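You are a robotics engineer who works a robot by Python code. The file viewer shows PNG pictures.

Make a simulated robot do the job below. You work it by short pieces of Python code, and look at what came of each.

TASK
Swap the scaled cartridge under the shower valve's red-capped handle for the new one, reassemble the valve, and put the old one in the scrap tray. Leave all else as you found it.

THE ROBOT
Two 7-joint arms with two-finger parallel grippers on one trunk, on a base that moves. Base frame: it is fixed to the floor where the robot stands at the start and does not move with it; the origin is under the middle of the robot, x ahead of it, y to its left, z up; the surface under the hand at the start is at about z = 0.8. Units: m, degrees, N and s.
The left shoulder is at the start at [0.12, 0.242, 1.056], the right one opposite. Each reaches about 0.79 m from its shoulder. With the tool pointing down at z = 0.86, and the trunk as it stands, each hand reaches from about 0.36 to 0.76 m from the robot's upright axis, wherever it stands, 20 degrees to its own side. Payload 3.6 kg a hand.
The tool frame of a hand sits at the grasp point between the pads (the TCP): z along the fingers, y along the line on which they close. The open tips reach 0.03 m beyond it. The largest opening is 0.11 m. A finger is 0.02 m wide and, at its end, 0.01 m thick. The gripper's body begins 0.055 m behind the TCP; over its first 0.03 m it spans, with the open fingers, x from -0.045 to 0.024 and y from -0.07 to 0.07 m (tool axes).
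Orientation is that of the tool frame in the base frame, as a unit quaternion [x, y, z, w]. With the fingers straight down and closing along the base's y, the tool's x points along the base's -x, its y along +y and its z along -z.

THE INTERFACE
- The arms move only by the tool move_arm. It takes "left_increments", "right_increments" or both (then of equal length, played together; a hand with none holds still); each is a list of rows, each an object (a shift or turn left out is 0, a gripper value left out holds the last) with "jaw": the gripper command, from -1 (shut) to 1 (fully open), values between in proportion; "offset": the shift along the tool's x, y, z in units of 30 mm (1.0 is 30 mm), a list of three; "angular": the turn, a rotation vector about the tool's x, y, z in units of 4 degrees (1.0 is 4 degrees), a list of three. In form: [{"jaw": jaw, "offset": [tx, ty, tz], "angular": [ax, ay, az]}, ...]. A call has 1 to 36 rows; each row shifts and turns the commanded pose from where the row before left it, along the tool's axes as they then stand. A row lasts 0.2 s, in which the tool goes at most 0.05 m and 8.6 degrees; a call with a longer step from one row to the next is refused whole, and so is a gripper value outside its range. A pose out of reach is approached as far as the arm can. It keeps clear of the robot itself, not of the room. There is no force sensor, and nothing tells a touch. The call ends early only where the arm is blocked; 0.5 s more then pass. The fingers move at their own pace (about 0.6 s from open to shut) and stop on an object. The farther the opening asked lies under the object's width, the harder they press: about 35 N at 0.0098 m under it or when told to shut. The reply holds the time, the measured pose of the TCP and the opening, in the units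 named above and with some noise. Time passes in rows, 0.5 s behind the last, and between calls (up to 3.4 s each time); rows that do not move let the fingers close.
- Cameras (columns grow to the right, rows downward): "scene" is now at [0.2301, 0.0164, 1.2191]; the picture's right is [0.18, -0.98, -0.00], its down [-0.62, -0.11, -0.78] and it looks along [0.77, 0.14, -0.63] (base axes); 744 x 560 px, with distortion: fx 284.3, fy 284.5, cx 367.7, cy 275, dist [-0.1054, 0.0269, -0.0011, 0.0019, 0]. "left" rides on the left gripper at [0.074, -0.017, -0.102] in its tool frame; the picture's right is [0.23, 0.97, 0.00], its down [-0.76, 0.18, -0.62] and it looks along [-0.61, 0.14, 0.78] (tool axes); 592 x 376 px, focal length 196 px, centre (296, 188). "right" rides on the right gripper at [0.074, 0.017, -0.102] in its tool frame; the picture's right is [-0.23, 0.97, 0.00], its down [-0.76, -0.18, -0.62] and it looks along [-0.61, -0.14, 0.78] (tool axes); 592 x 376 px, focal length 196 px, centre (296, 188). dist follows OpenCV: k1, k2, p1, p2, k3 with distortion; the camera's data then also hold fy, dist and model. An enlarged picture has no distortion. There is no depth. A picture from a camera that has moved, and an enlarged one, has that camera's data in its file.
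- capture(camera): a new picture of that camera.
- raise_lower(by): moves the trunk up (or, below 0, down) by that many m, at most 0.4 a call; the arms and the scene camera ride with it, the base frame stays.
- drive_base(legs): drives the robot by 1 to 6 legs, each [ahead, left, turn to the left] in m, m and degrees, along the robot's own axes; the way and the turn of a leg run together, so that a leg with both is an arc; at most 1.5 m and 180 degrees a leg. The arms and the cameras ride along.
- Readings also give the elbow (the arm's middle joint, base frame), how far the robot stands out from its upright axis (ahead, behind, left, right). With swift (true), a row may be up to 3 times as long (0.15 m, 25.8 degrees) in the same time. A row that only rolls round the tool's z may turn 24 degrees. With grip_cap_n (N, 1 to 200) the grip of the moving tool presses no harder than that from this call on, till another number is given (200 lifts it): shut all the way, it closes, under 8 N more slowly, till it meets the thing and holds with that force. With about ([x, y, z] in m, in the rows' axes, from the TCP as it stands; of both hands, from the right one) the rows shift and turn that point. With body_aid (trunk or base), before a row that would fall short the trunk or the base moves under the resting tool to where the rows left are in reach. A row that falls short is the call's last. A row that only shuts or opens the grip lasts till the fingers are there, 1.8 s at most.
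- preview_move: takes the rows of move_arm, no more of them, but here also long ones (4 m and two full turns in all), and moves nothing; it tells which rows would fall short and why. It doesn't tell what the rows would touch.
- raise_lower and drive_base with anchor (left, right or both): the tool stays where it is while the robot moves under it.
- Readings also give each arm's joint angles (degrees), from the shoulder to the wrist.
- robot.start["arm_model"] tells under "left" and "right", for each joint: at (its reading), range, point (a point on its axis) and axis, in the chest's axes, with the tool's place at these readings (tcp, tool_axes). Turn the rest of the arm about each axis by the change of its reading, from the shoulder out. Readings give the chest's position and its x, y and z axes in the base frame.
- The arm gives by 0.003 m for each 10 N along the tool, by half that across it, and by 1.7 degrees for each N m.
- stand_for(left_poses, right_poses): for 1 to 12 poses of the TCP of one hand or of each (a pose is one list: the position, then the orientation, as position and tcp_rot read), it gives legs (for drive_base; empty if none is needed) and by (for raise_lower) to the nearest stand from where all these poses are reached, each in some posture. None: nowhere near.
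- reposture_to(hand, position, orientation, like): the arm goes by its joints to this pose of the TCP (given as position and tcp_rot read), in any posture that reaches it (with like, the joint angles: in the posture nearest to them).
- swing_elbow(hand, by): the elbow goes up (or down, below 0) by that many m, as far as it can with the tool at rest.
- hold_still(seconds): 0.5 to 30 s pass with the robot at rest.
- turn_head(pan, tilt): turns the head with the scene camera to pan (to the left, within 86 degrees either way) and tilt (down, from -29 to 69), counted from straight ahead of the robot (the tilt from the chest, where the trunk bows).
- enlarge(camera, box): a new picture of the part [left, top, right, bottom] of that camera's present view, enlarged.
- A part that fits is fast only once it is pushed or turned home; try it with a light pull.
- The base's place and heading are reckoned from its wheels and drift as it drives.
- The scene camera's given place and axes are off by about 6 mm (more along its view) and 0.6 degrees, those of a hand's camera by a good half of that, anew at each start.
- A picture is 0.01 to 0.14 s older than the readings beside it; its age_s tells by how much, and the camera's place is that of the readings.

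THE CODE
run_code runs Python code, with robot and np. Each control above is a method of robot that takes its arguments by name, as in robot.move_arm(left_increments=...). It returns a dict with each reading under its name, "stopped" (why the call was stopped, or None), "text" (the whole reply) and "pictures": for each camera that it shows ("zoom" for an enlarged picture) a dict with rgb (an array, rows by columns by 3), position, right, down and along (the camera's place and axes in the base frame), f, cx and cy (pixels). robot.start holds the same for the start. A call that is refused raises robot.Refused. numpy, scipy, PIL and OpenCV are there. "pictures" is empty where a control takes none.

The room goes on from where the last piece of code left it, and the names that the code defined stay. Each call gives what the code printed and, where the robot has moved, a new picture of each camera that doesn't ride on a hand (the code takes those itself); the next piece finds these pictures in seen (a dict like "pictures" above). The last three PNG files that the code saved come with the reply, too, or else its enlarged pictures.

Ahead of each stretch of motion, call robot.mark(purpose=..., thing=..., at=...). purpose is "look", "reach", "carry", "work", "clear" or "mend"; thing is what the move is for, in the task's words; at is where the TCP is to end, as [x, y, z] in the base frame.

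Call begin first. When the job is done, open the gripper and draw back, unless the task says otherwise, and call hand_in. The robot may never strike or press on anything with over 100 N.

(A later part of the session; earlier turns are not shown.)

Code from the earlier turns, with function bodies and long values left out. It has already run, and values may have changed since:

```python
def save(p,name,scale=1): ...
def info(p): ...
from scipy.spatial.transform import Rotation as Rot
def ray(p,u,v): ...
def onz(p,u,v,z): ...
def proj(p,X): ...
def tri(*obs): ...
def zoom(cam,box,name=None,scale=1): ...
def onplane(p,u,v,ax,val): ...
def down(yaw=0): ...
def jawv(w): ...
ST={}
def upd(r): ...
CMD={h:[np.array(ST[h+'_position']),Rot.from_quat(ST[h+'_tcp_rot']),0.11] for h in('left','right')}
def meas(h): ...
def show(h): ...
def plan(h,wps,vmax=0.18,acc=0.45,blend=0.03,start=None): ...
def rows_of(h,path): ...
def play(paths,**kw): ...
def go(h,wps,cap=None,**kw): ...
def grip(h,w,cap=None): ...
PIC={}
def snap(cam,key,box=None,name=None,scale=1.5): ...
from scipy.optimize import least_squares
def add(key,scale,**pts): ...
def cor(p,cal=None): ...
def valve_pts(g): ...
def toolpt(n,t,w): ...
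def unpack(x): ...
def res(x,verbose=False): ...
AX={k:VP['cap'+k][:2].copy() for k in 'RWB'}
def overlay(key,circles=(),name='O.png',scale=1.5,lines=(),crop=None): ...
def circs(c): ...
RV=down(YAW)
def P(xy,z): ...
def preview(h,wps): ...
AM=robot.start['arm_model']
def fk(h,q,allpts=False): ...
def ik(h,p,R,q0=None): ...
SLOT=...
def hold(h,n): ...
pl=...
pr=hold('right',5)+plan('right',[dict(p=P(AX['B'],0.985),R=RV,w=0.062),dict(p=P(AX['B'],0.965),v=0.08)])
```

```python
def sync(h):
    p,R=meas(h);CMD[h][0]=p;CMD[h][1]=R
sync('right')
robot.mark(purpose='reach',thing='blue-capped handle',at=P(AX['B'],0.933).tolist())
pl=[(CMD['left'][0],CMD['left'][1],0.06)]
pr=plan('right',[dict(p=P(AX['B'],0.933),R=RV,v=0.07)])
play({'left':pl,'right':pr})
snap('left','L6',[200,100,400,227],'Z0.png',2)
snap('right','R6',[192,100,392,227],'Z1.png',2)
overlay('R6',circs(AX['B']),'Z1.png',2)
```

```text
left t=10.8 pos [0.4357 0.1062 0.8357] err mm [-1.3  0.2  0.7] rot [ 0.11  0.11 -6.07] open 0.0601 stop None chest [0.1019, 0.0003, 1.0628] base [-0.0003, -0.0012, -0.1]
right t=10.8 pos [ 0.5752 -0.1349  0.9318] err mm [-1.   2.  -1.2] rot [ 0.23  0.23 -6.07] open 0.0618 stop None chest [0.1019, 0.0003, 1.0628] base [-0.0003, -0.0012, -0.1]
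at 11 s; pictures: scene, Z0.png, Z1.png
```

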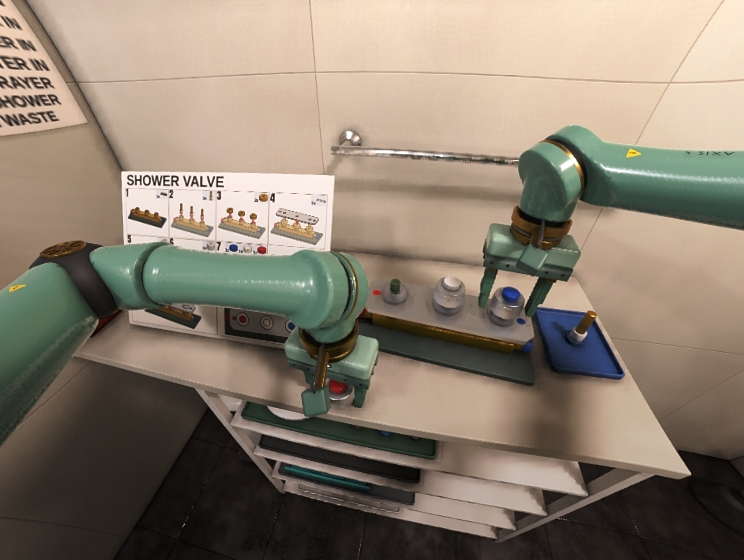

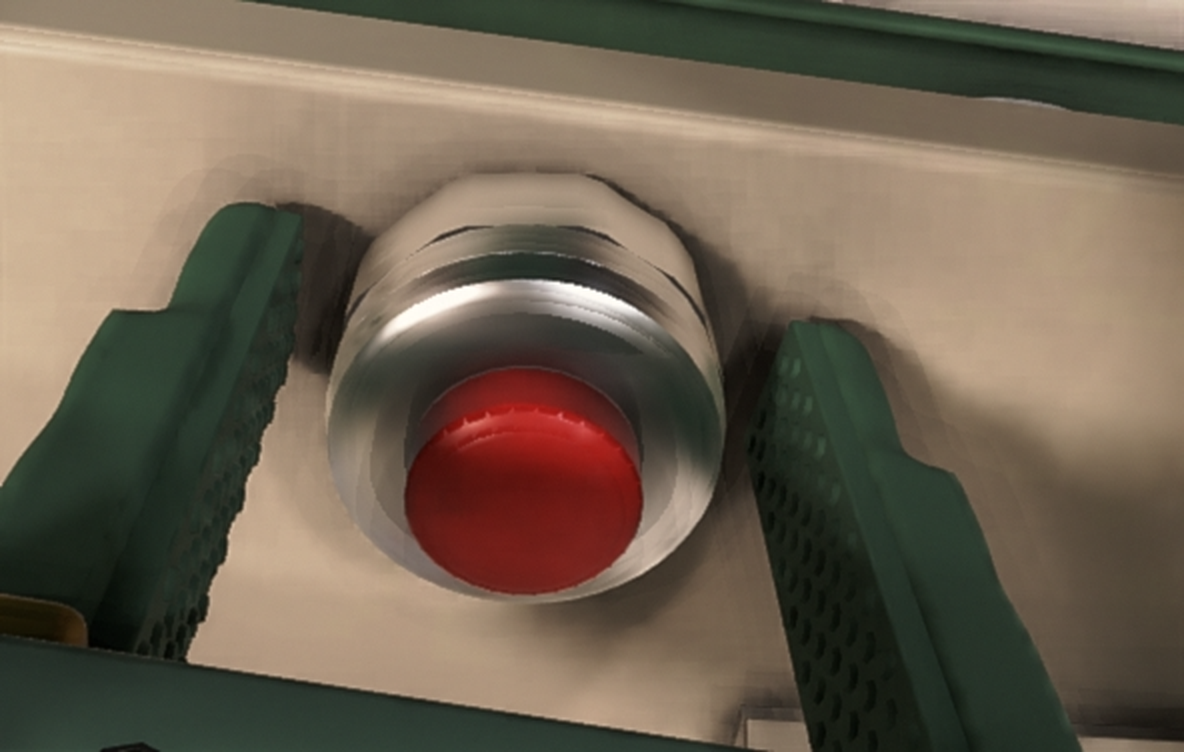

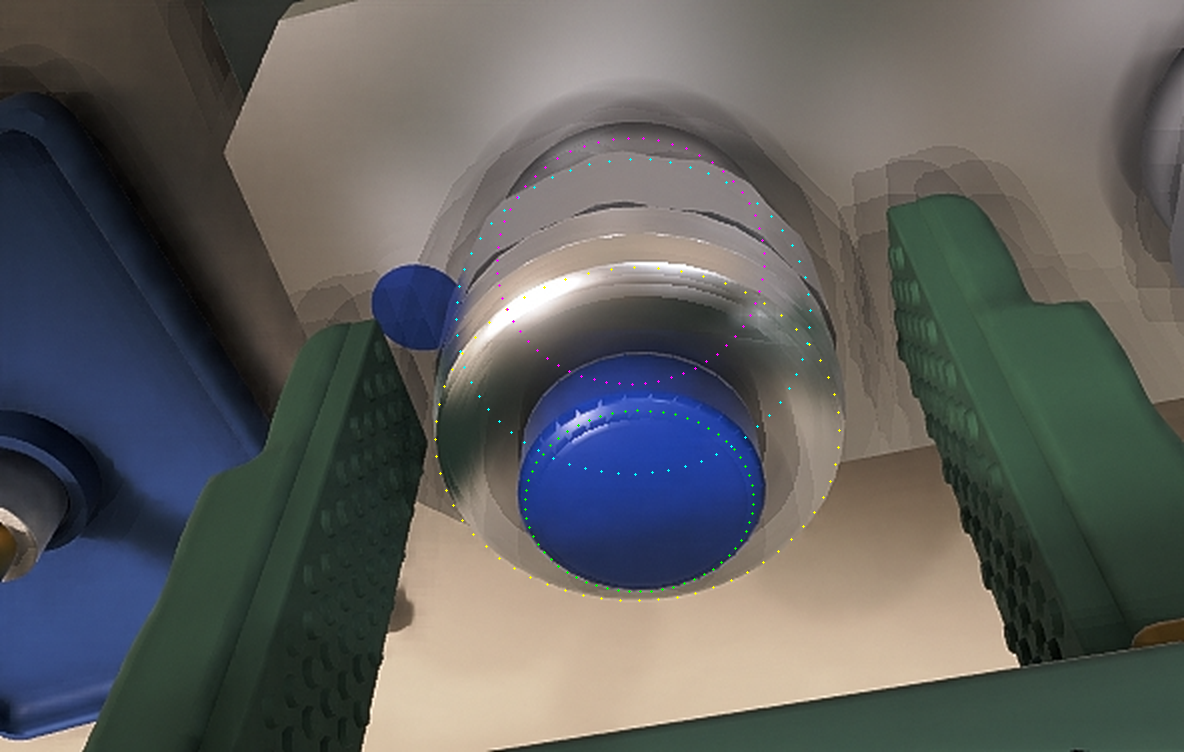

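```python
def nudge(h,target,R=None,gain=1.0):
    """shift the book-kept command so that the measured pose is taken as the start"""
    p,Rm=meas(h);CMD[h][0]=CMD[h][0]+gain*(p-CMD[h][0])
nudge('right',None,gain=0.8)
robot.mark(purpose='reach',thing='blue-capped handle and red sleeve',at=P(AX['B'],0.933).tolist())
CMD['left'][0]=CMD['left'][0]+[-0.0012,0,0]
pl=plan('left',[dict(p=P((0.4358,0.106),0.90),v=0.12),dict(p=P((0.50,0.085),0.965),w=0.05),dict(p=P(AX['R'],0.965)),dict(p=P(AX['R'],0.935),v=0.08)])
pr=[(P(AX['B'],0.933),RV,0.062)]+[(P(AX['B'],0.933),RV,0.0)]
play({'left':pl,'right':pr},grip_cap_n=25)
snap('left','L7',[200,80,400,207],'Z0.png',2)
overlay('L7',[(AX['R'],0.912,0.008),(AX['R'],0.897,0.014),(AX['R'],0.887,0.019),(AX['R'],0.8792,0.019)],'Z0.png',2)
snap('right','R7',[192,100,392,227],'Z1.png',2)
snap('scene','S7',[300,340,420,430],'Z2.png',1.5)
```

```text
left t=13.6 pos [0.5959 0.0417 0.9364] err mm [ 0.  -0.8  1.4] rot [-0.11  0.11 -6.19] open 0.0506 stop None chest [0.102, 0.0001, 1.0622] base [-0.0003, -0.0012, -0.1]
right t=13.6 pos [ 0.5772 -0.1373  0.9323] err mm [ 1.  -0.4 -0.7] rot [ 0.23  0.46 -6.19] open 0.0472 stop None chest [0.102, 0.0001, 1.0622] base [-0.0003, -0.0012, -0.1]
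at 14 s; pictures: scene, Z0.png, Z1.png, Z2.png
```

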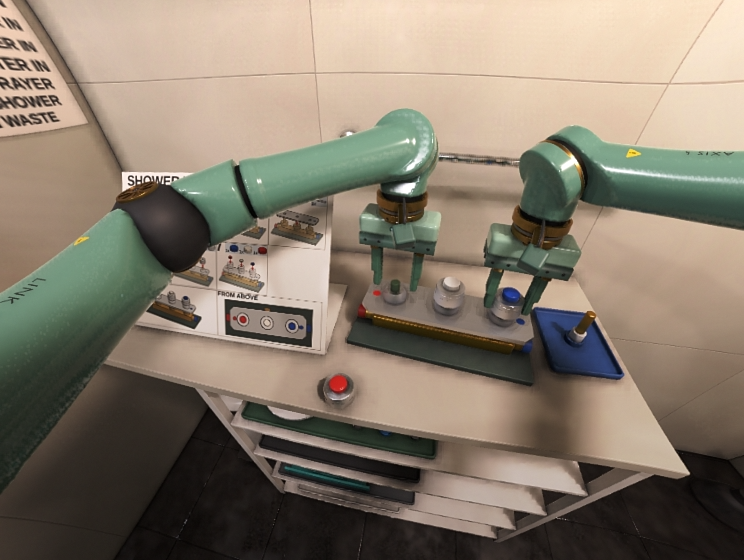

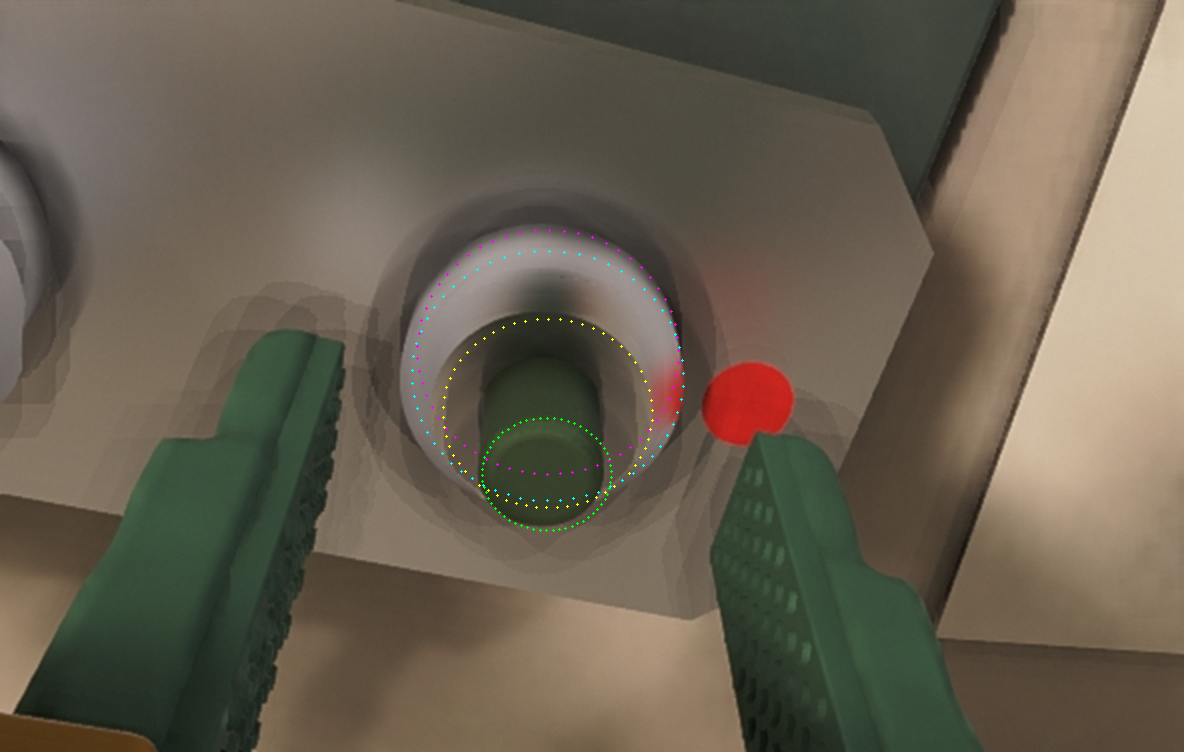

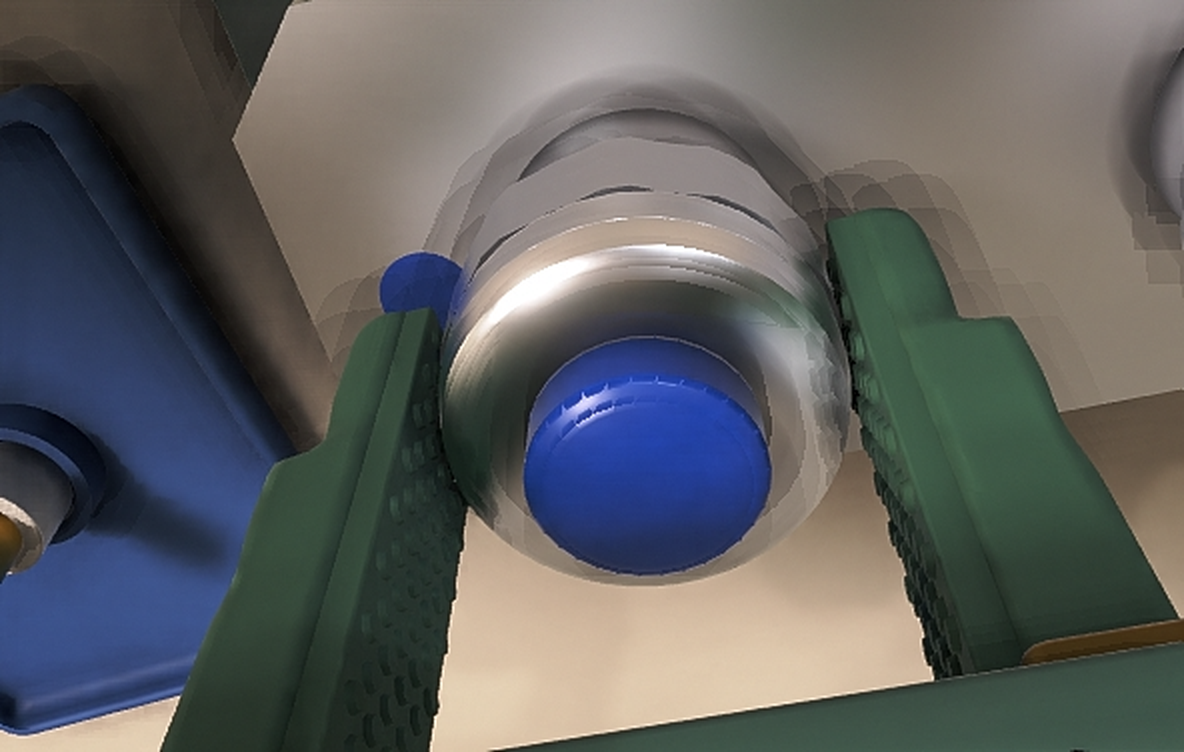

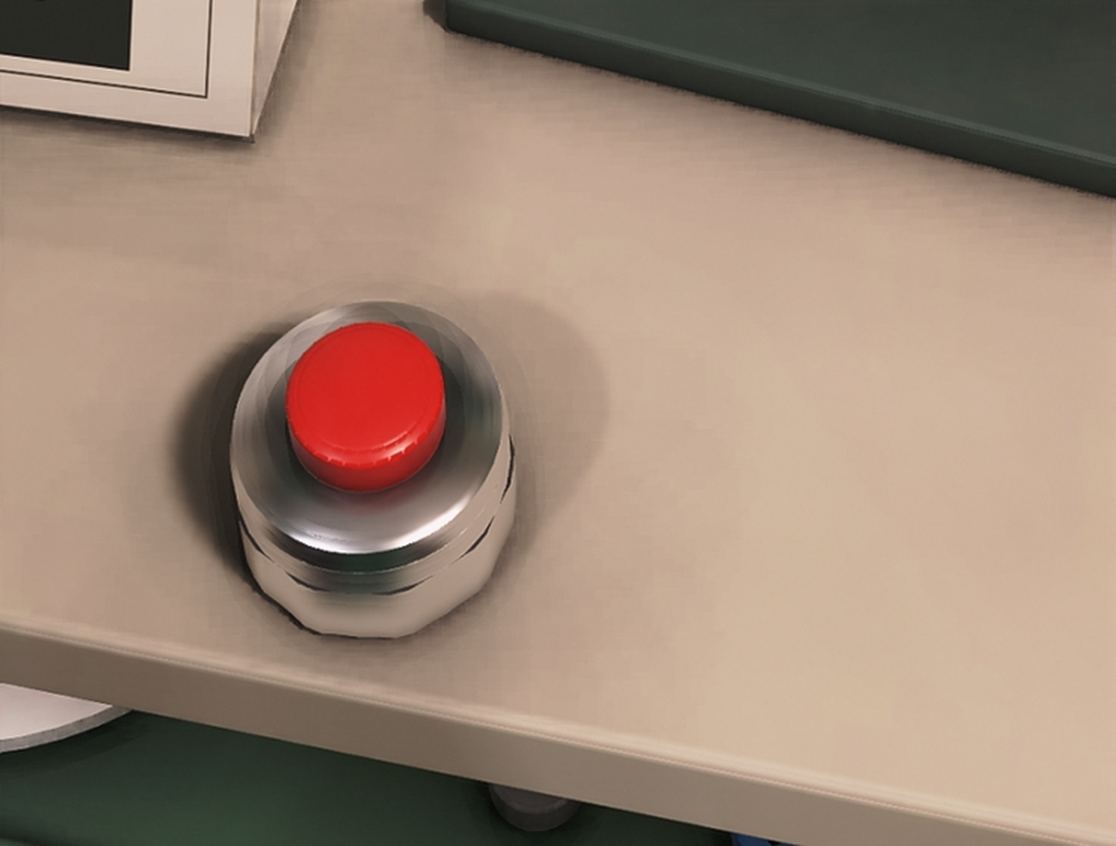

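```python
def prev2(paths):
    N=max(len(p) for p in paths.values())
    paths={h:p+[p[-1]]*(N-len(p)) for h,p in paths.items()}
    r=robot.preview_move(**{h+'_increments':rows_of(h,p[:36]) for h,p in paths.items()});t=r['text'].split('\n')[0];print(N,t);return 'every row' in t
robot.mark(purpose='carry',thing='blue-capped handle',at=P(SLOT['hB'],0.837).tolist())
pr=plan('right',[dict(p=P(AX['B'],0.985),v=0.08,b=0.02),dict(p=P((0.47,-0.11),0.945)),dict(p=P(SLOT['hB'],0.89)),dict(p=P(SLOT['hB'],0.847),v=0.1),dict(p=P(SLOT['hB'],0.8365),v=0.025)])
pl=plan('left',[dict(p=P(AX['R'],0.9105),v=0.04)])
if prev2({'left':pl,'right':pr}):
    play({'left':pl,'right':pr})
    snap('left','L8',[200,80,400,207],'Z0.png',2)
    snap('right','R8',[192,100,392,227],'Z1.png',2)
    snap('scene','S8',[350,245,470,335],'Z2.png',1.5)
```

```text
15 every row is in reach
left t=16.9 pos [0.5955 0.042  0.9116] err mm [-0.4 -0.5  1.1] rot [-0.11  0.   -6.19] open 0.0506 stop None chest [0.103, 0.0, 1.0616] base [-0.0003, -0.0012, -0.1]
right t=16.9 pos [ 0.4382 -0.049   0.8373] err mm [1.2 1.  0.8] rot [ 0.34  0.11 -6.19] open 0.0472 stop None chest [0.103, 0.0, 1.0616] base [-0.0003, -0.0012, -0.1]
at 17 s; pictures: scene, Z0.png, Z1.png, Z2.png
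```

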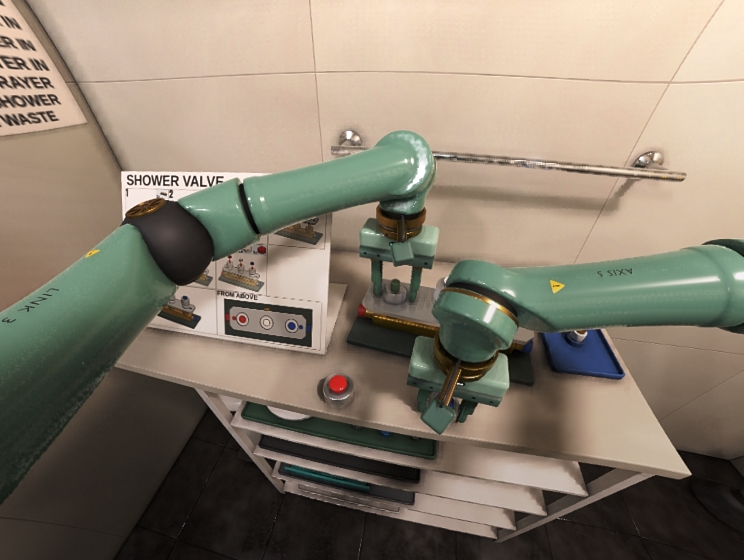

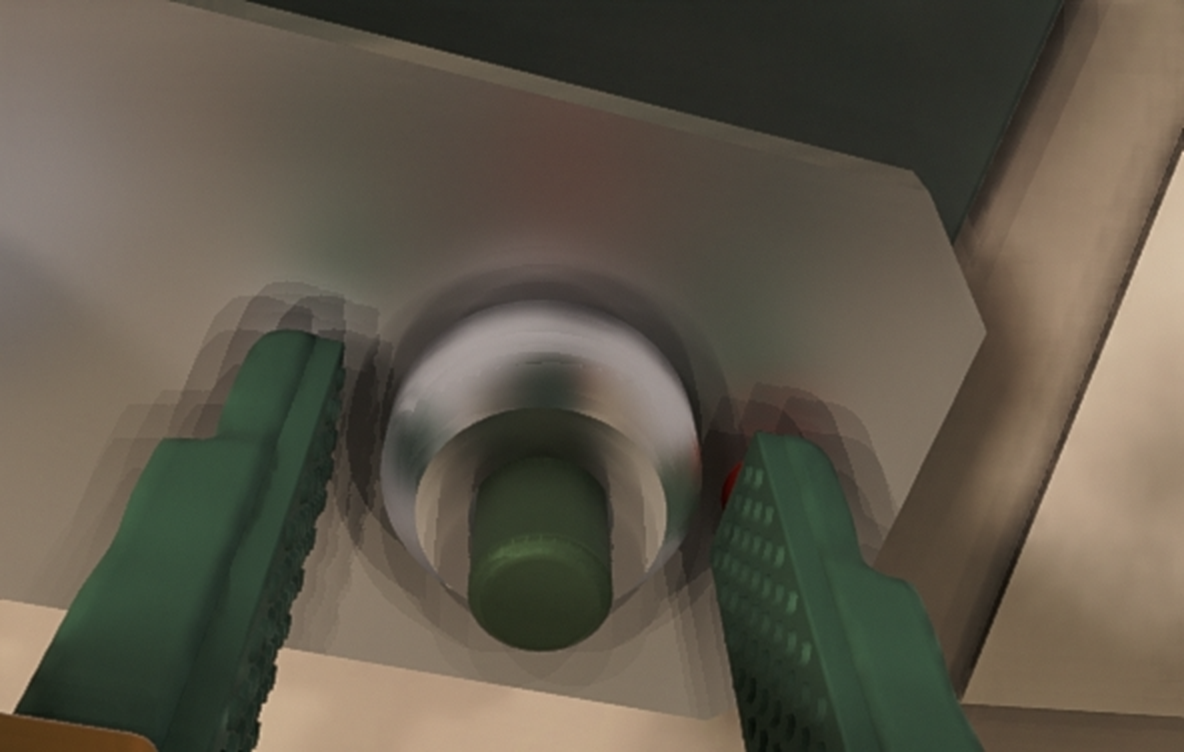

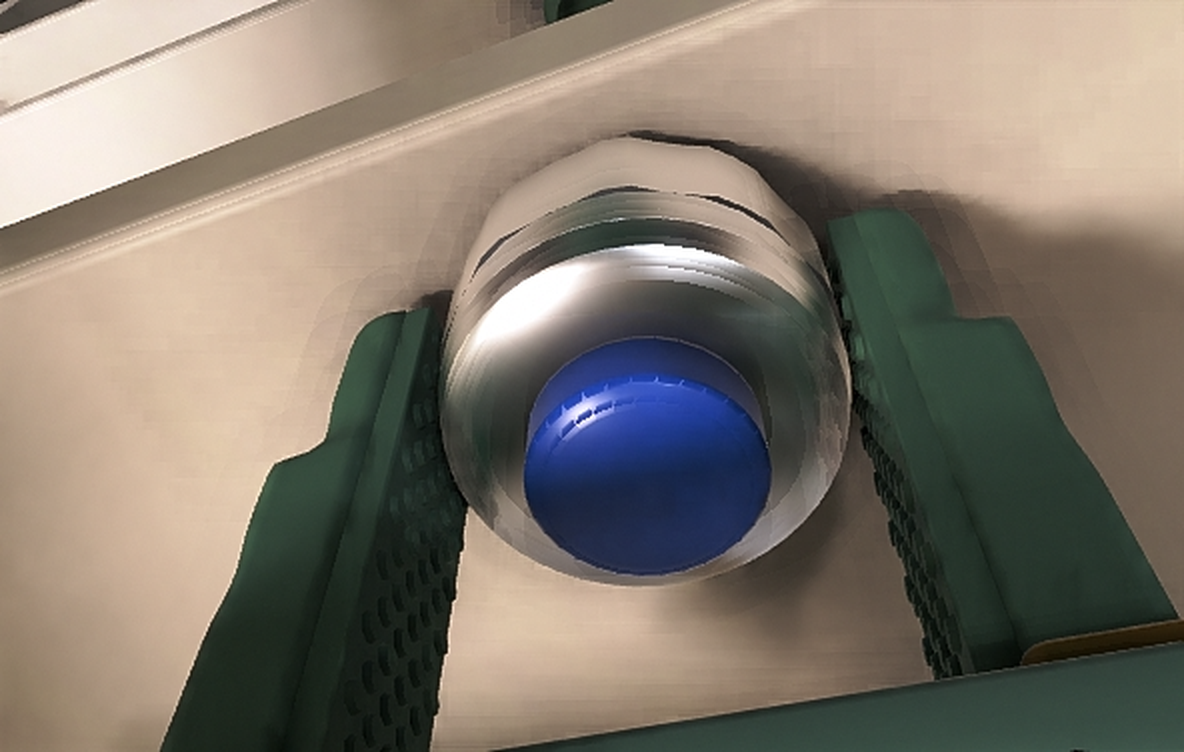

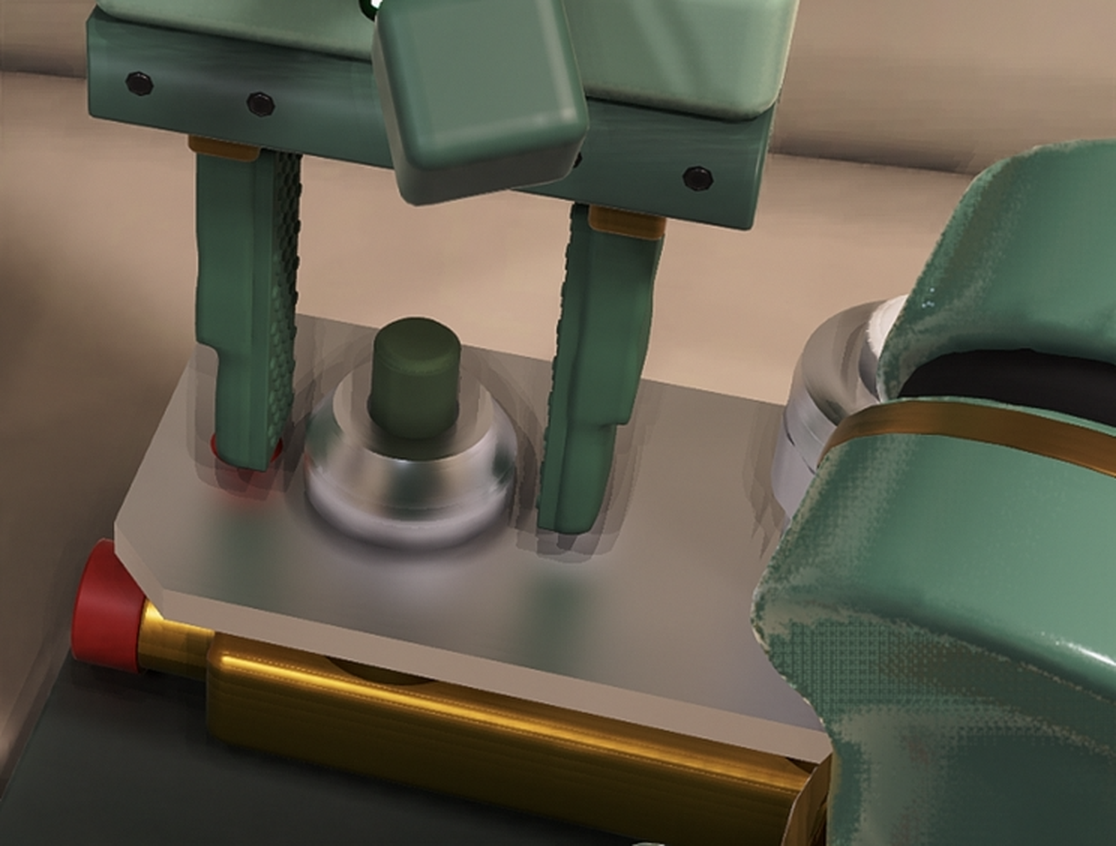

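```python
robot.mark(purpose='reach',thing='red sleeve',at=P(AX['R'],0.9105).tolist())
pl=[(CMD['left'][0]+[0,0,-0.001],RV,0.0506),(CMD['left'][0]+[0,0,-0.001],RV,0.0)]
pr=[(CMD['right'][0]+[0,0,-0.0005],RV,0.0),(CMD['right'][0]+[0,0,-0.0005],RV,0.06)]
play({'left':pl+[pl[-1]],'right':pr},grip_cap_n=20)
snap('left','L9',[200,80,400,207],'Z0.png',2)
snap('right','R9',[192,100,392,227],'Z1.png',2)
snap('scene','S9',[350,245,470,335],'Z2.png',1.5)
```

```text
left t=18.2 pos [0.5961 0.0427 0.9103] err mm [0.2 0.2 0.8] rot [ 0.    0.23 -6.07] open 0.0388 stop None chest [0.103, 0.0, 1.0616] base [-0.0003, -0.0012, -0.1]
right t=18.2 pos [ 0.4375 -0.0505  0.8354] err mm [ 0.5 -0.5 -0.6] rot [ 0.34  0.11 -6.19] open 0.0599 stop None chest [0.103, 0.0, 1.0616] base [-0.0003, -0.0012, -0.1]
at 18 s; pictures: scene, Z0.png, Z1.png, Z2.png
```

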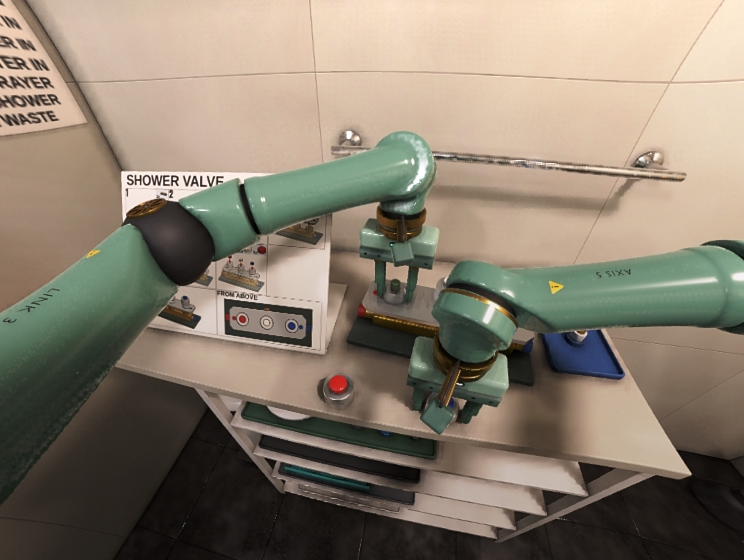

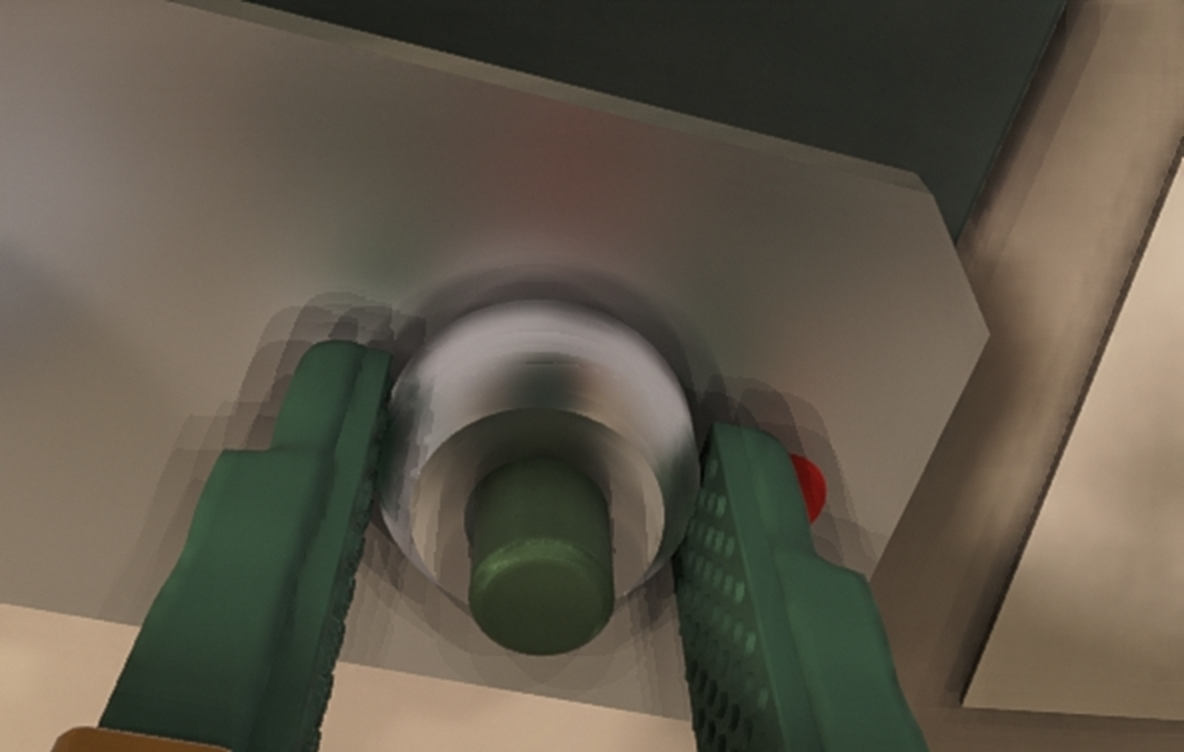

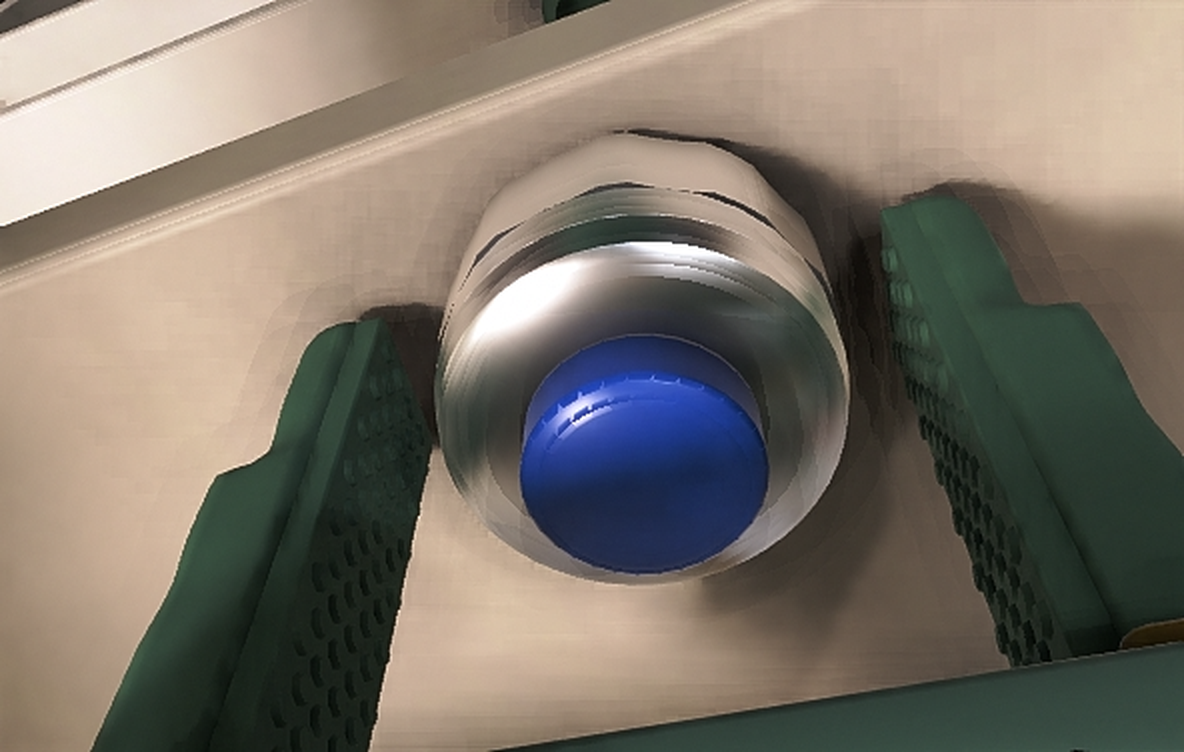

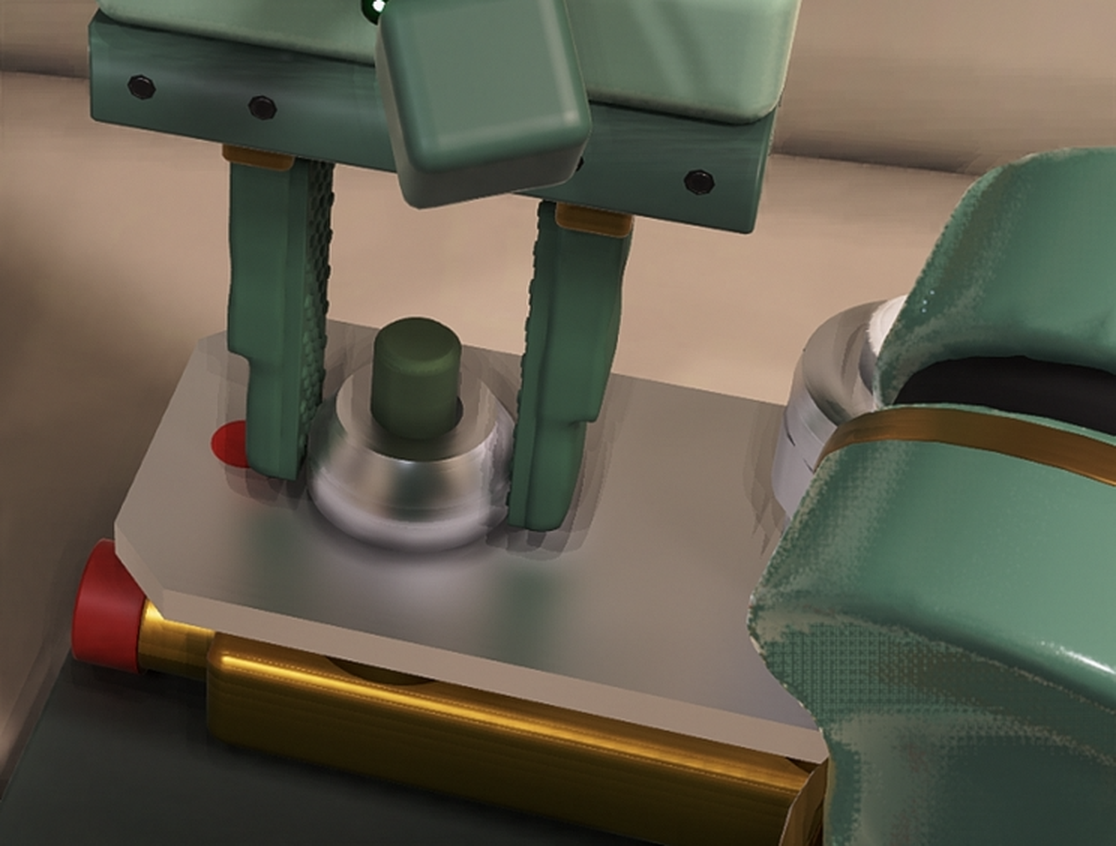

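```python
robot.mark(purpose='carry',thing='red sleeve',at=P(SLOT['sR'],0.832).tolist())
pl=plan('left',[dict(p=P(AX['R'],0.955),v=0.05,b=0.005),dict(p=P(AX['R'],0.975),v=0.1,b=0.02),dict(p=P(SLOT['sR'],0.945)),dict(p=P(SLOT['sR'],0.843),v=0.12),dict(p=P(SLOT['sR'],0.8318),v=0.025)])
pr=plan('right',[dict(p=P(SLOT['hB'],0.90),v=0.12),dict(p=P((0.49,-0.137),0.965),w=0.05),dict(p=P(AX['B'],0.965)),dict(p=P(AX['B'],0.925),v=0.08),dict(p=P(AX['B'],0.9115),v=0.03)])
if prev2({'left':pl,'right':pr}):
    play({'left':pl,'right':pr})
    snap('left','L10',[200,80,400,207],'Z0.png',2)
    snap('right','R10',[192,80,392,207],'Z1.png',2)
    overlay('R10',[(AX['B'],0.912,0.008),(AX['B'],0.897,0.014),(AX['B'],0.887,0.0195),(AX['B'],0.8792,0.0195)],'Z1.png',2)
    snap('scene','S10',[440,260,560,350],'Z2.png',1.5)
```

```text
17 every row is in reach
left t=22.0 pos [0.4946 0.0645 0.8327] err mm [-0.4 -0.5  0.9] rot [ 0.    0.23 -6.07] open 0.0389 stop None chest [0.1027, -0.0001, 1.0621] base [-0.0003, -0.0012, -0.1]
right t=22.0 pos [ 0.5776 -0.1362  0.9115] err mm [1.4 0.7 0. ] rot [ 0.34  0.11 -6.19] open 0.0499 stop None chest [0.1027, -0.0001, 1.0621] base [-0.0003, -0.0012, -0.1]
at 22 s; pictures: scene, Z0.png, Z1.png, Z2.png
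```

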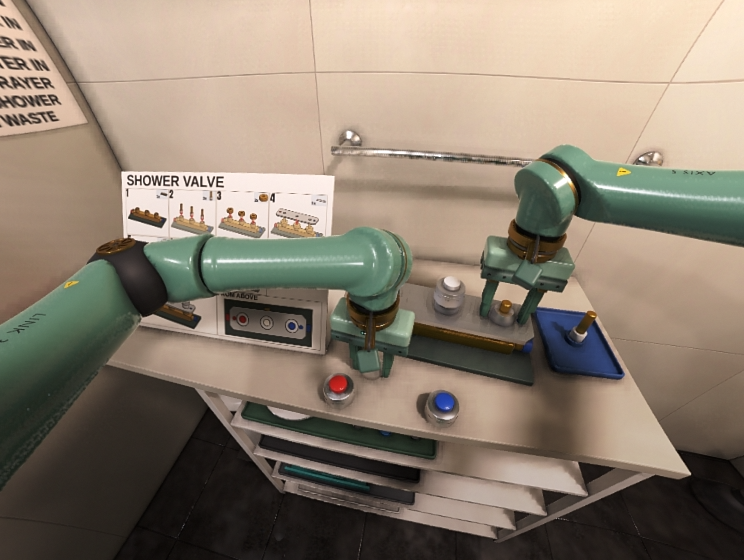

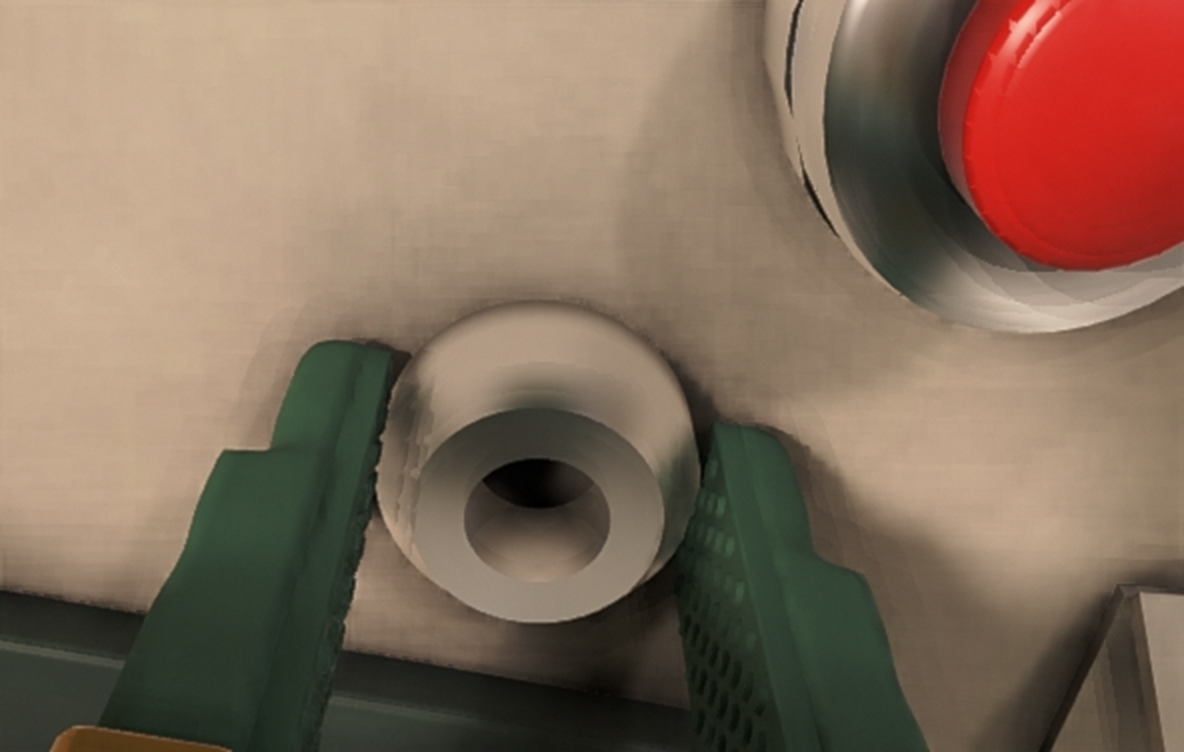

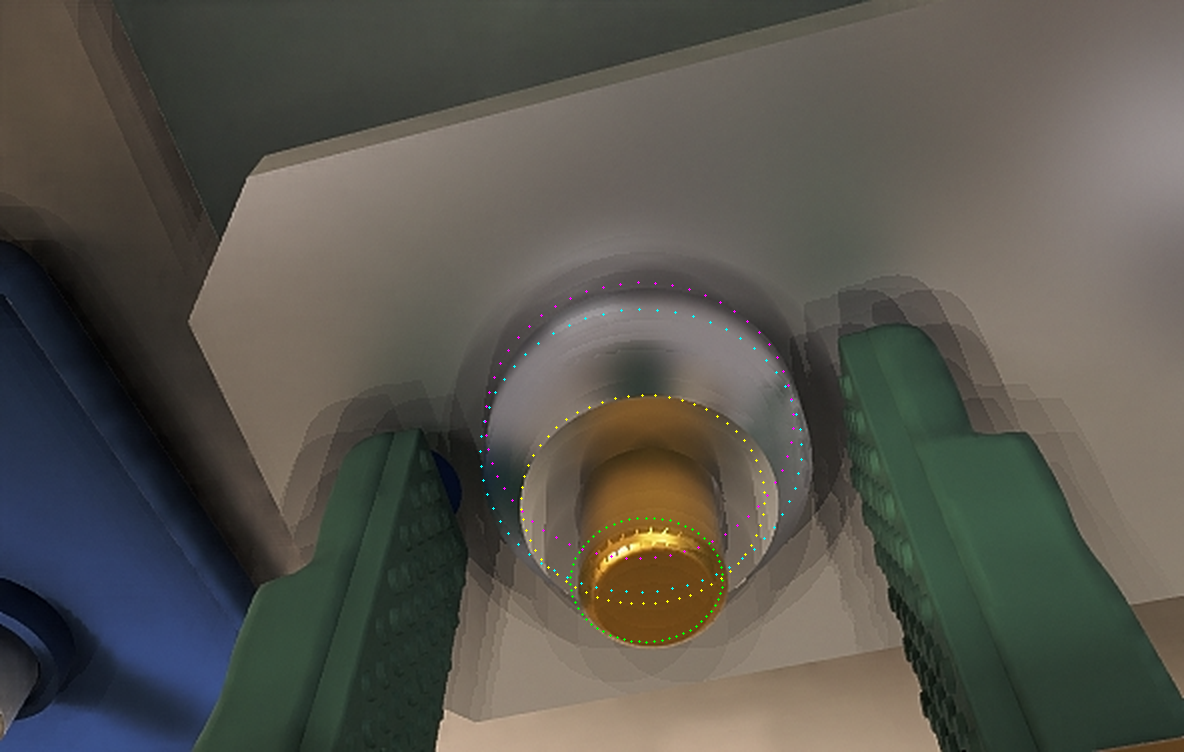

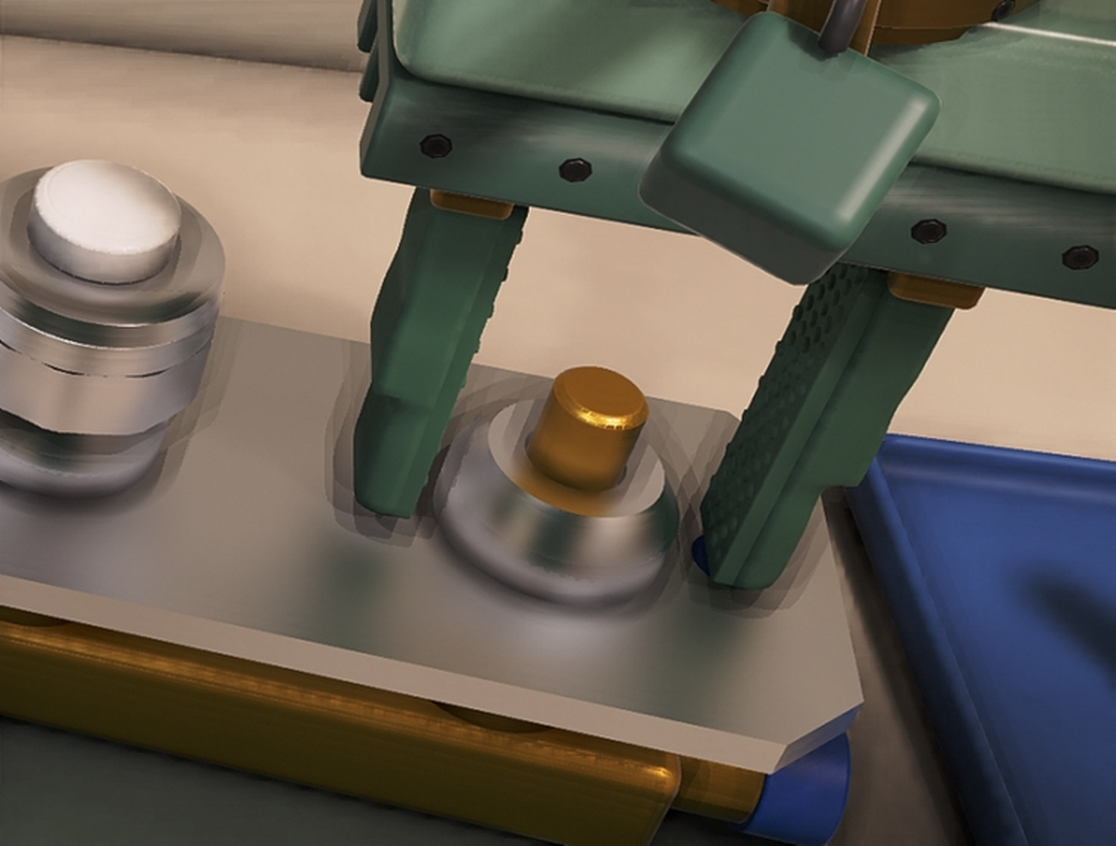

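```python
robot.mark(purpose='reach',thing='blue sleeve',at=P(AX['B'],0.9105).tolist())
t=CMD['right'][0]+[-0.0007,0,-0.001]
pr=[(t,RV,0.05),(t,RV,0.0),(t,RV,0.0)]
pl=[(CMD['left'][0],RV,0.05)]
play({'left':pl,'right':pr},grip_cap_n=20)
snap('left','L11',[200,80,400,207],'Z0.png',2)
snap('right','R11',[192,80,392,207],'Z1.png',2)
```

```text
left t=23.0 pos [0.4943 0.0645 0.8332] err mm [-0.7 -0.5  1.4] rot [ 0.    0.34 -6.07] open 0.0498 stop None chest [0.1026, 0.0001, 1.0621] base [-0.0003, -0.0012, -0.1]
right t=23.0 pos [ 0.5757 -0.1365  0.9114] err mm [0.2 0.4 0.9] rot [ 0.34  0.34 -6.19] open 0.039 stop None chest [0.1026, 0.0001, 1.0621] base [-0.0003, -0.0012, -0.1]
at 23 s; pictures: scene, Z0.png, Z1.png
```

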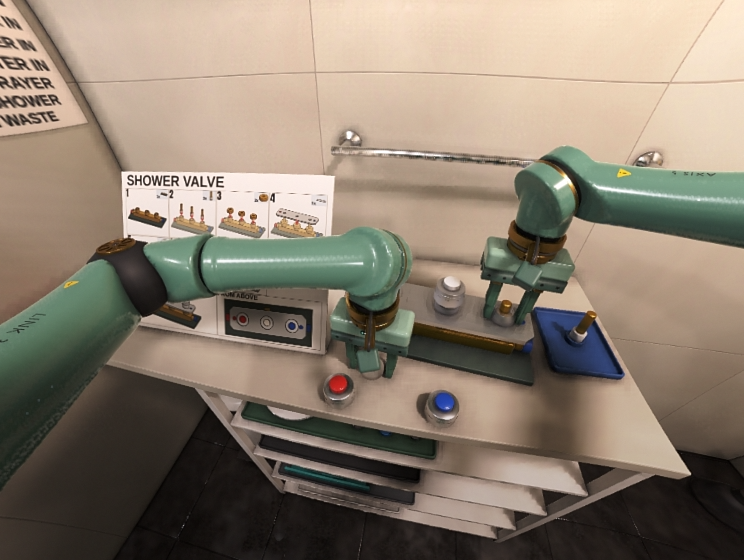

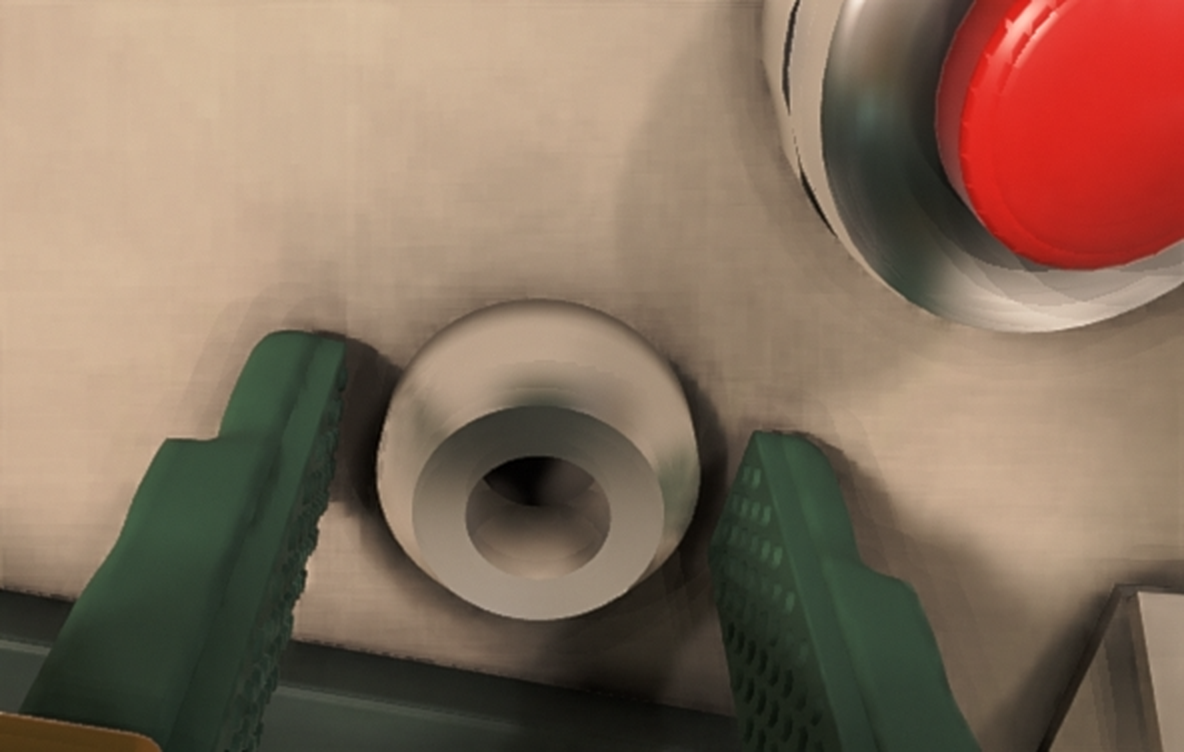

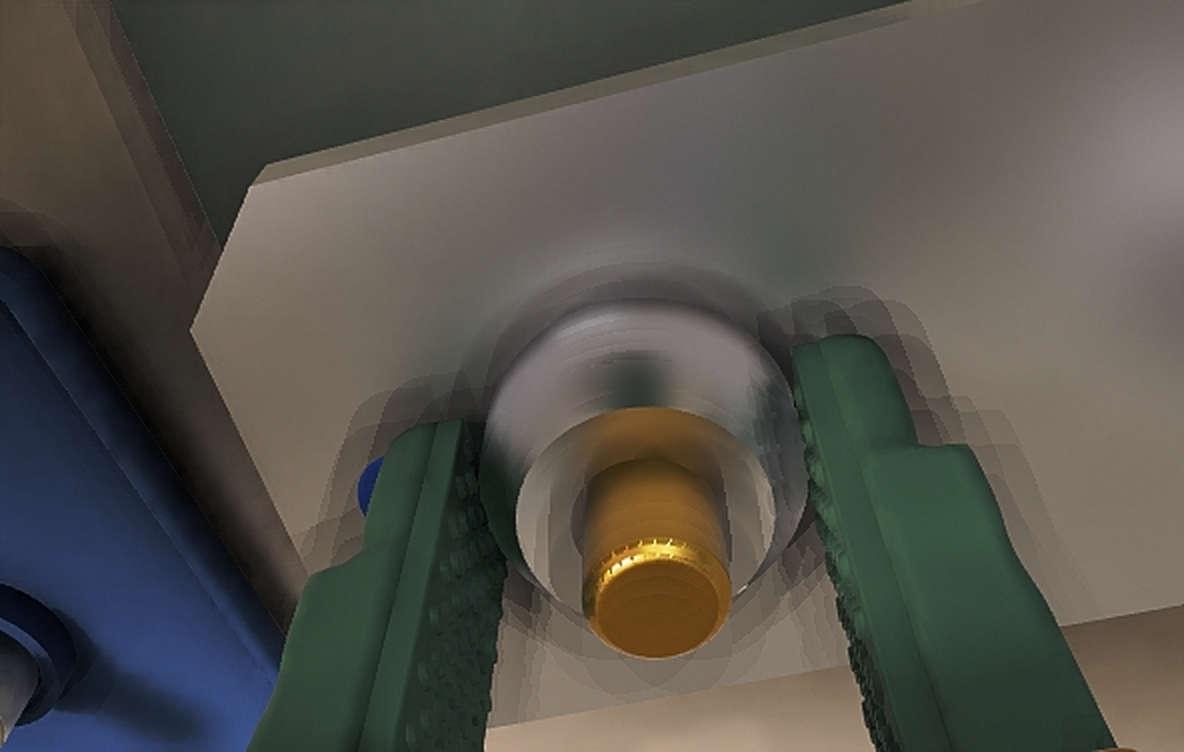

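```python
PARK=np.array([0.47,0.25,0.96])
robot.mark(purpose='carry',thing='blue sleeve',at=P(SLOT['sB'],0.833).tolist())
xy=CMD['right'][0][:2]+[0,0.0008]
pr=plan('right',[dict(p=P(xy,0.92),v=0.04,b=0.002),dict(p=P(xy,0.955),v=0.05,b=0.005),dict(p=P(xy,0.975),v=0.1,b=0.02),dict(p=P((0.51,-0.10),0.962)),dict(p=P(SLOT['sB'],0.92)),dict(p=P(SLOT['sB'],0.843),v=0.12),dict(p=P(SLOT['sB'],0.8325),v=0.025)])
pl=plan('left',[dict(p=P(SLOT['sR'],0.91),v=0.12),dict(p=PARK,w=0.056)])
if prev2({'left':pl,'right':pr}):
    play({'left':pl,'right':pr})
    snap('right','R12',[192,80,392,207],'Z1.png',2)
```

```text
16 every row is in reach
left t=26.6 pos [0.4714 0.2507 0.9625] err mm [1.4 0.7 2.5] rot [-0.11  0.23 -6.07] open 0.056 stop None chest [0.1031, -0.0001, 1.0602] base [-0.0003, -0.0012, -0.1]
right t=26.6 pos [ 0.4904 -0.0548  0.8324] err mm [-0.6  0.2 -0.1] rot [ 0.    0.23 -6.19] open 0.0387 stop None chest [0.1031, -0.0001, 1.0602] base [-0.0003, -0.0012, -0.1]
at 27 s; pictures: scene, Z1.png
```

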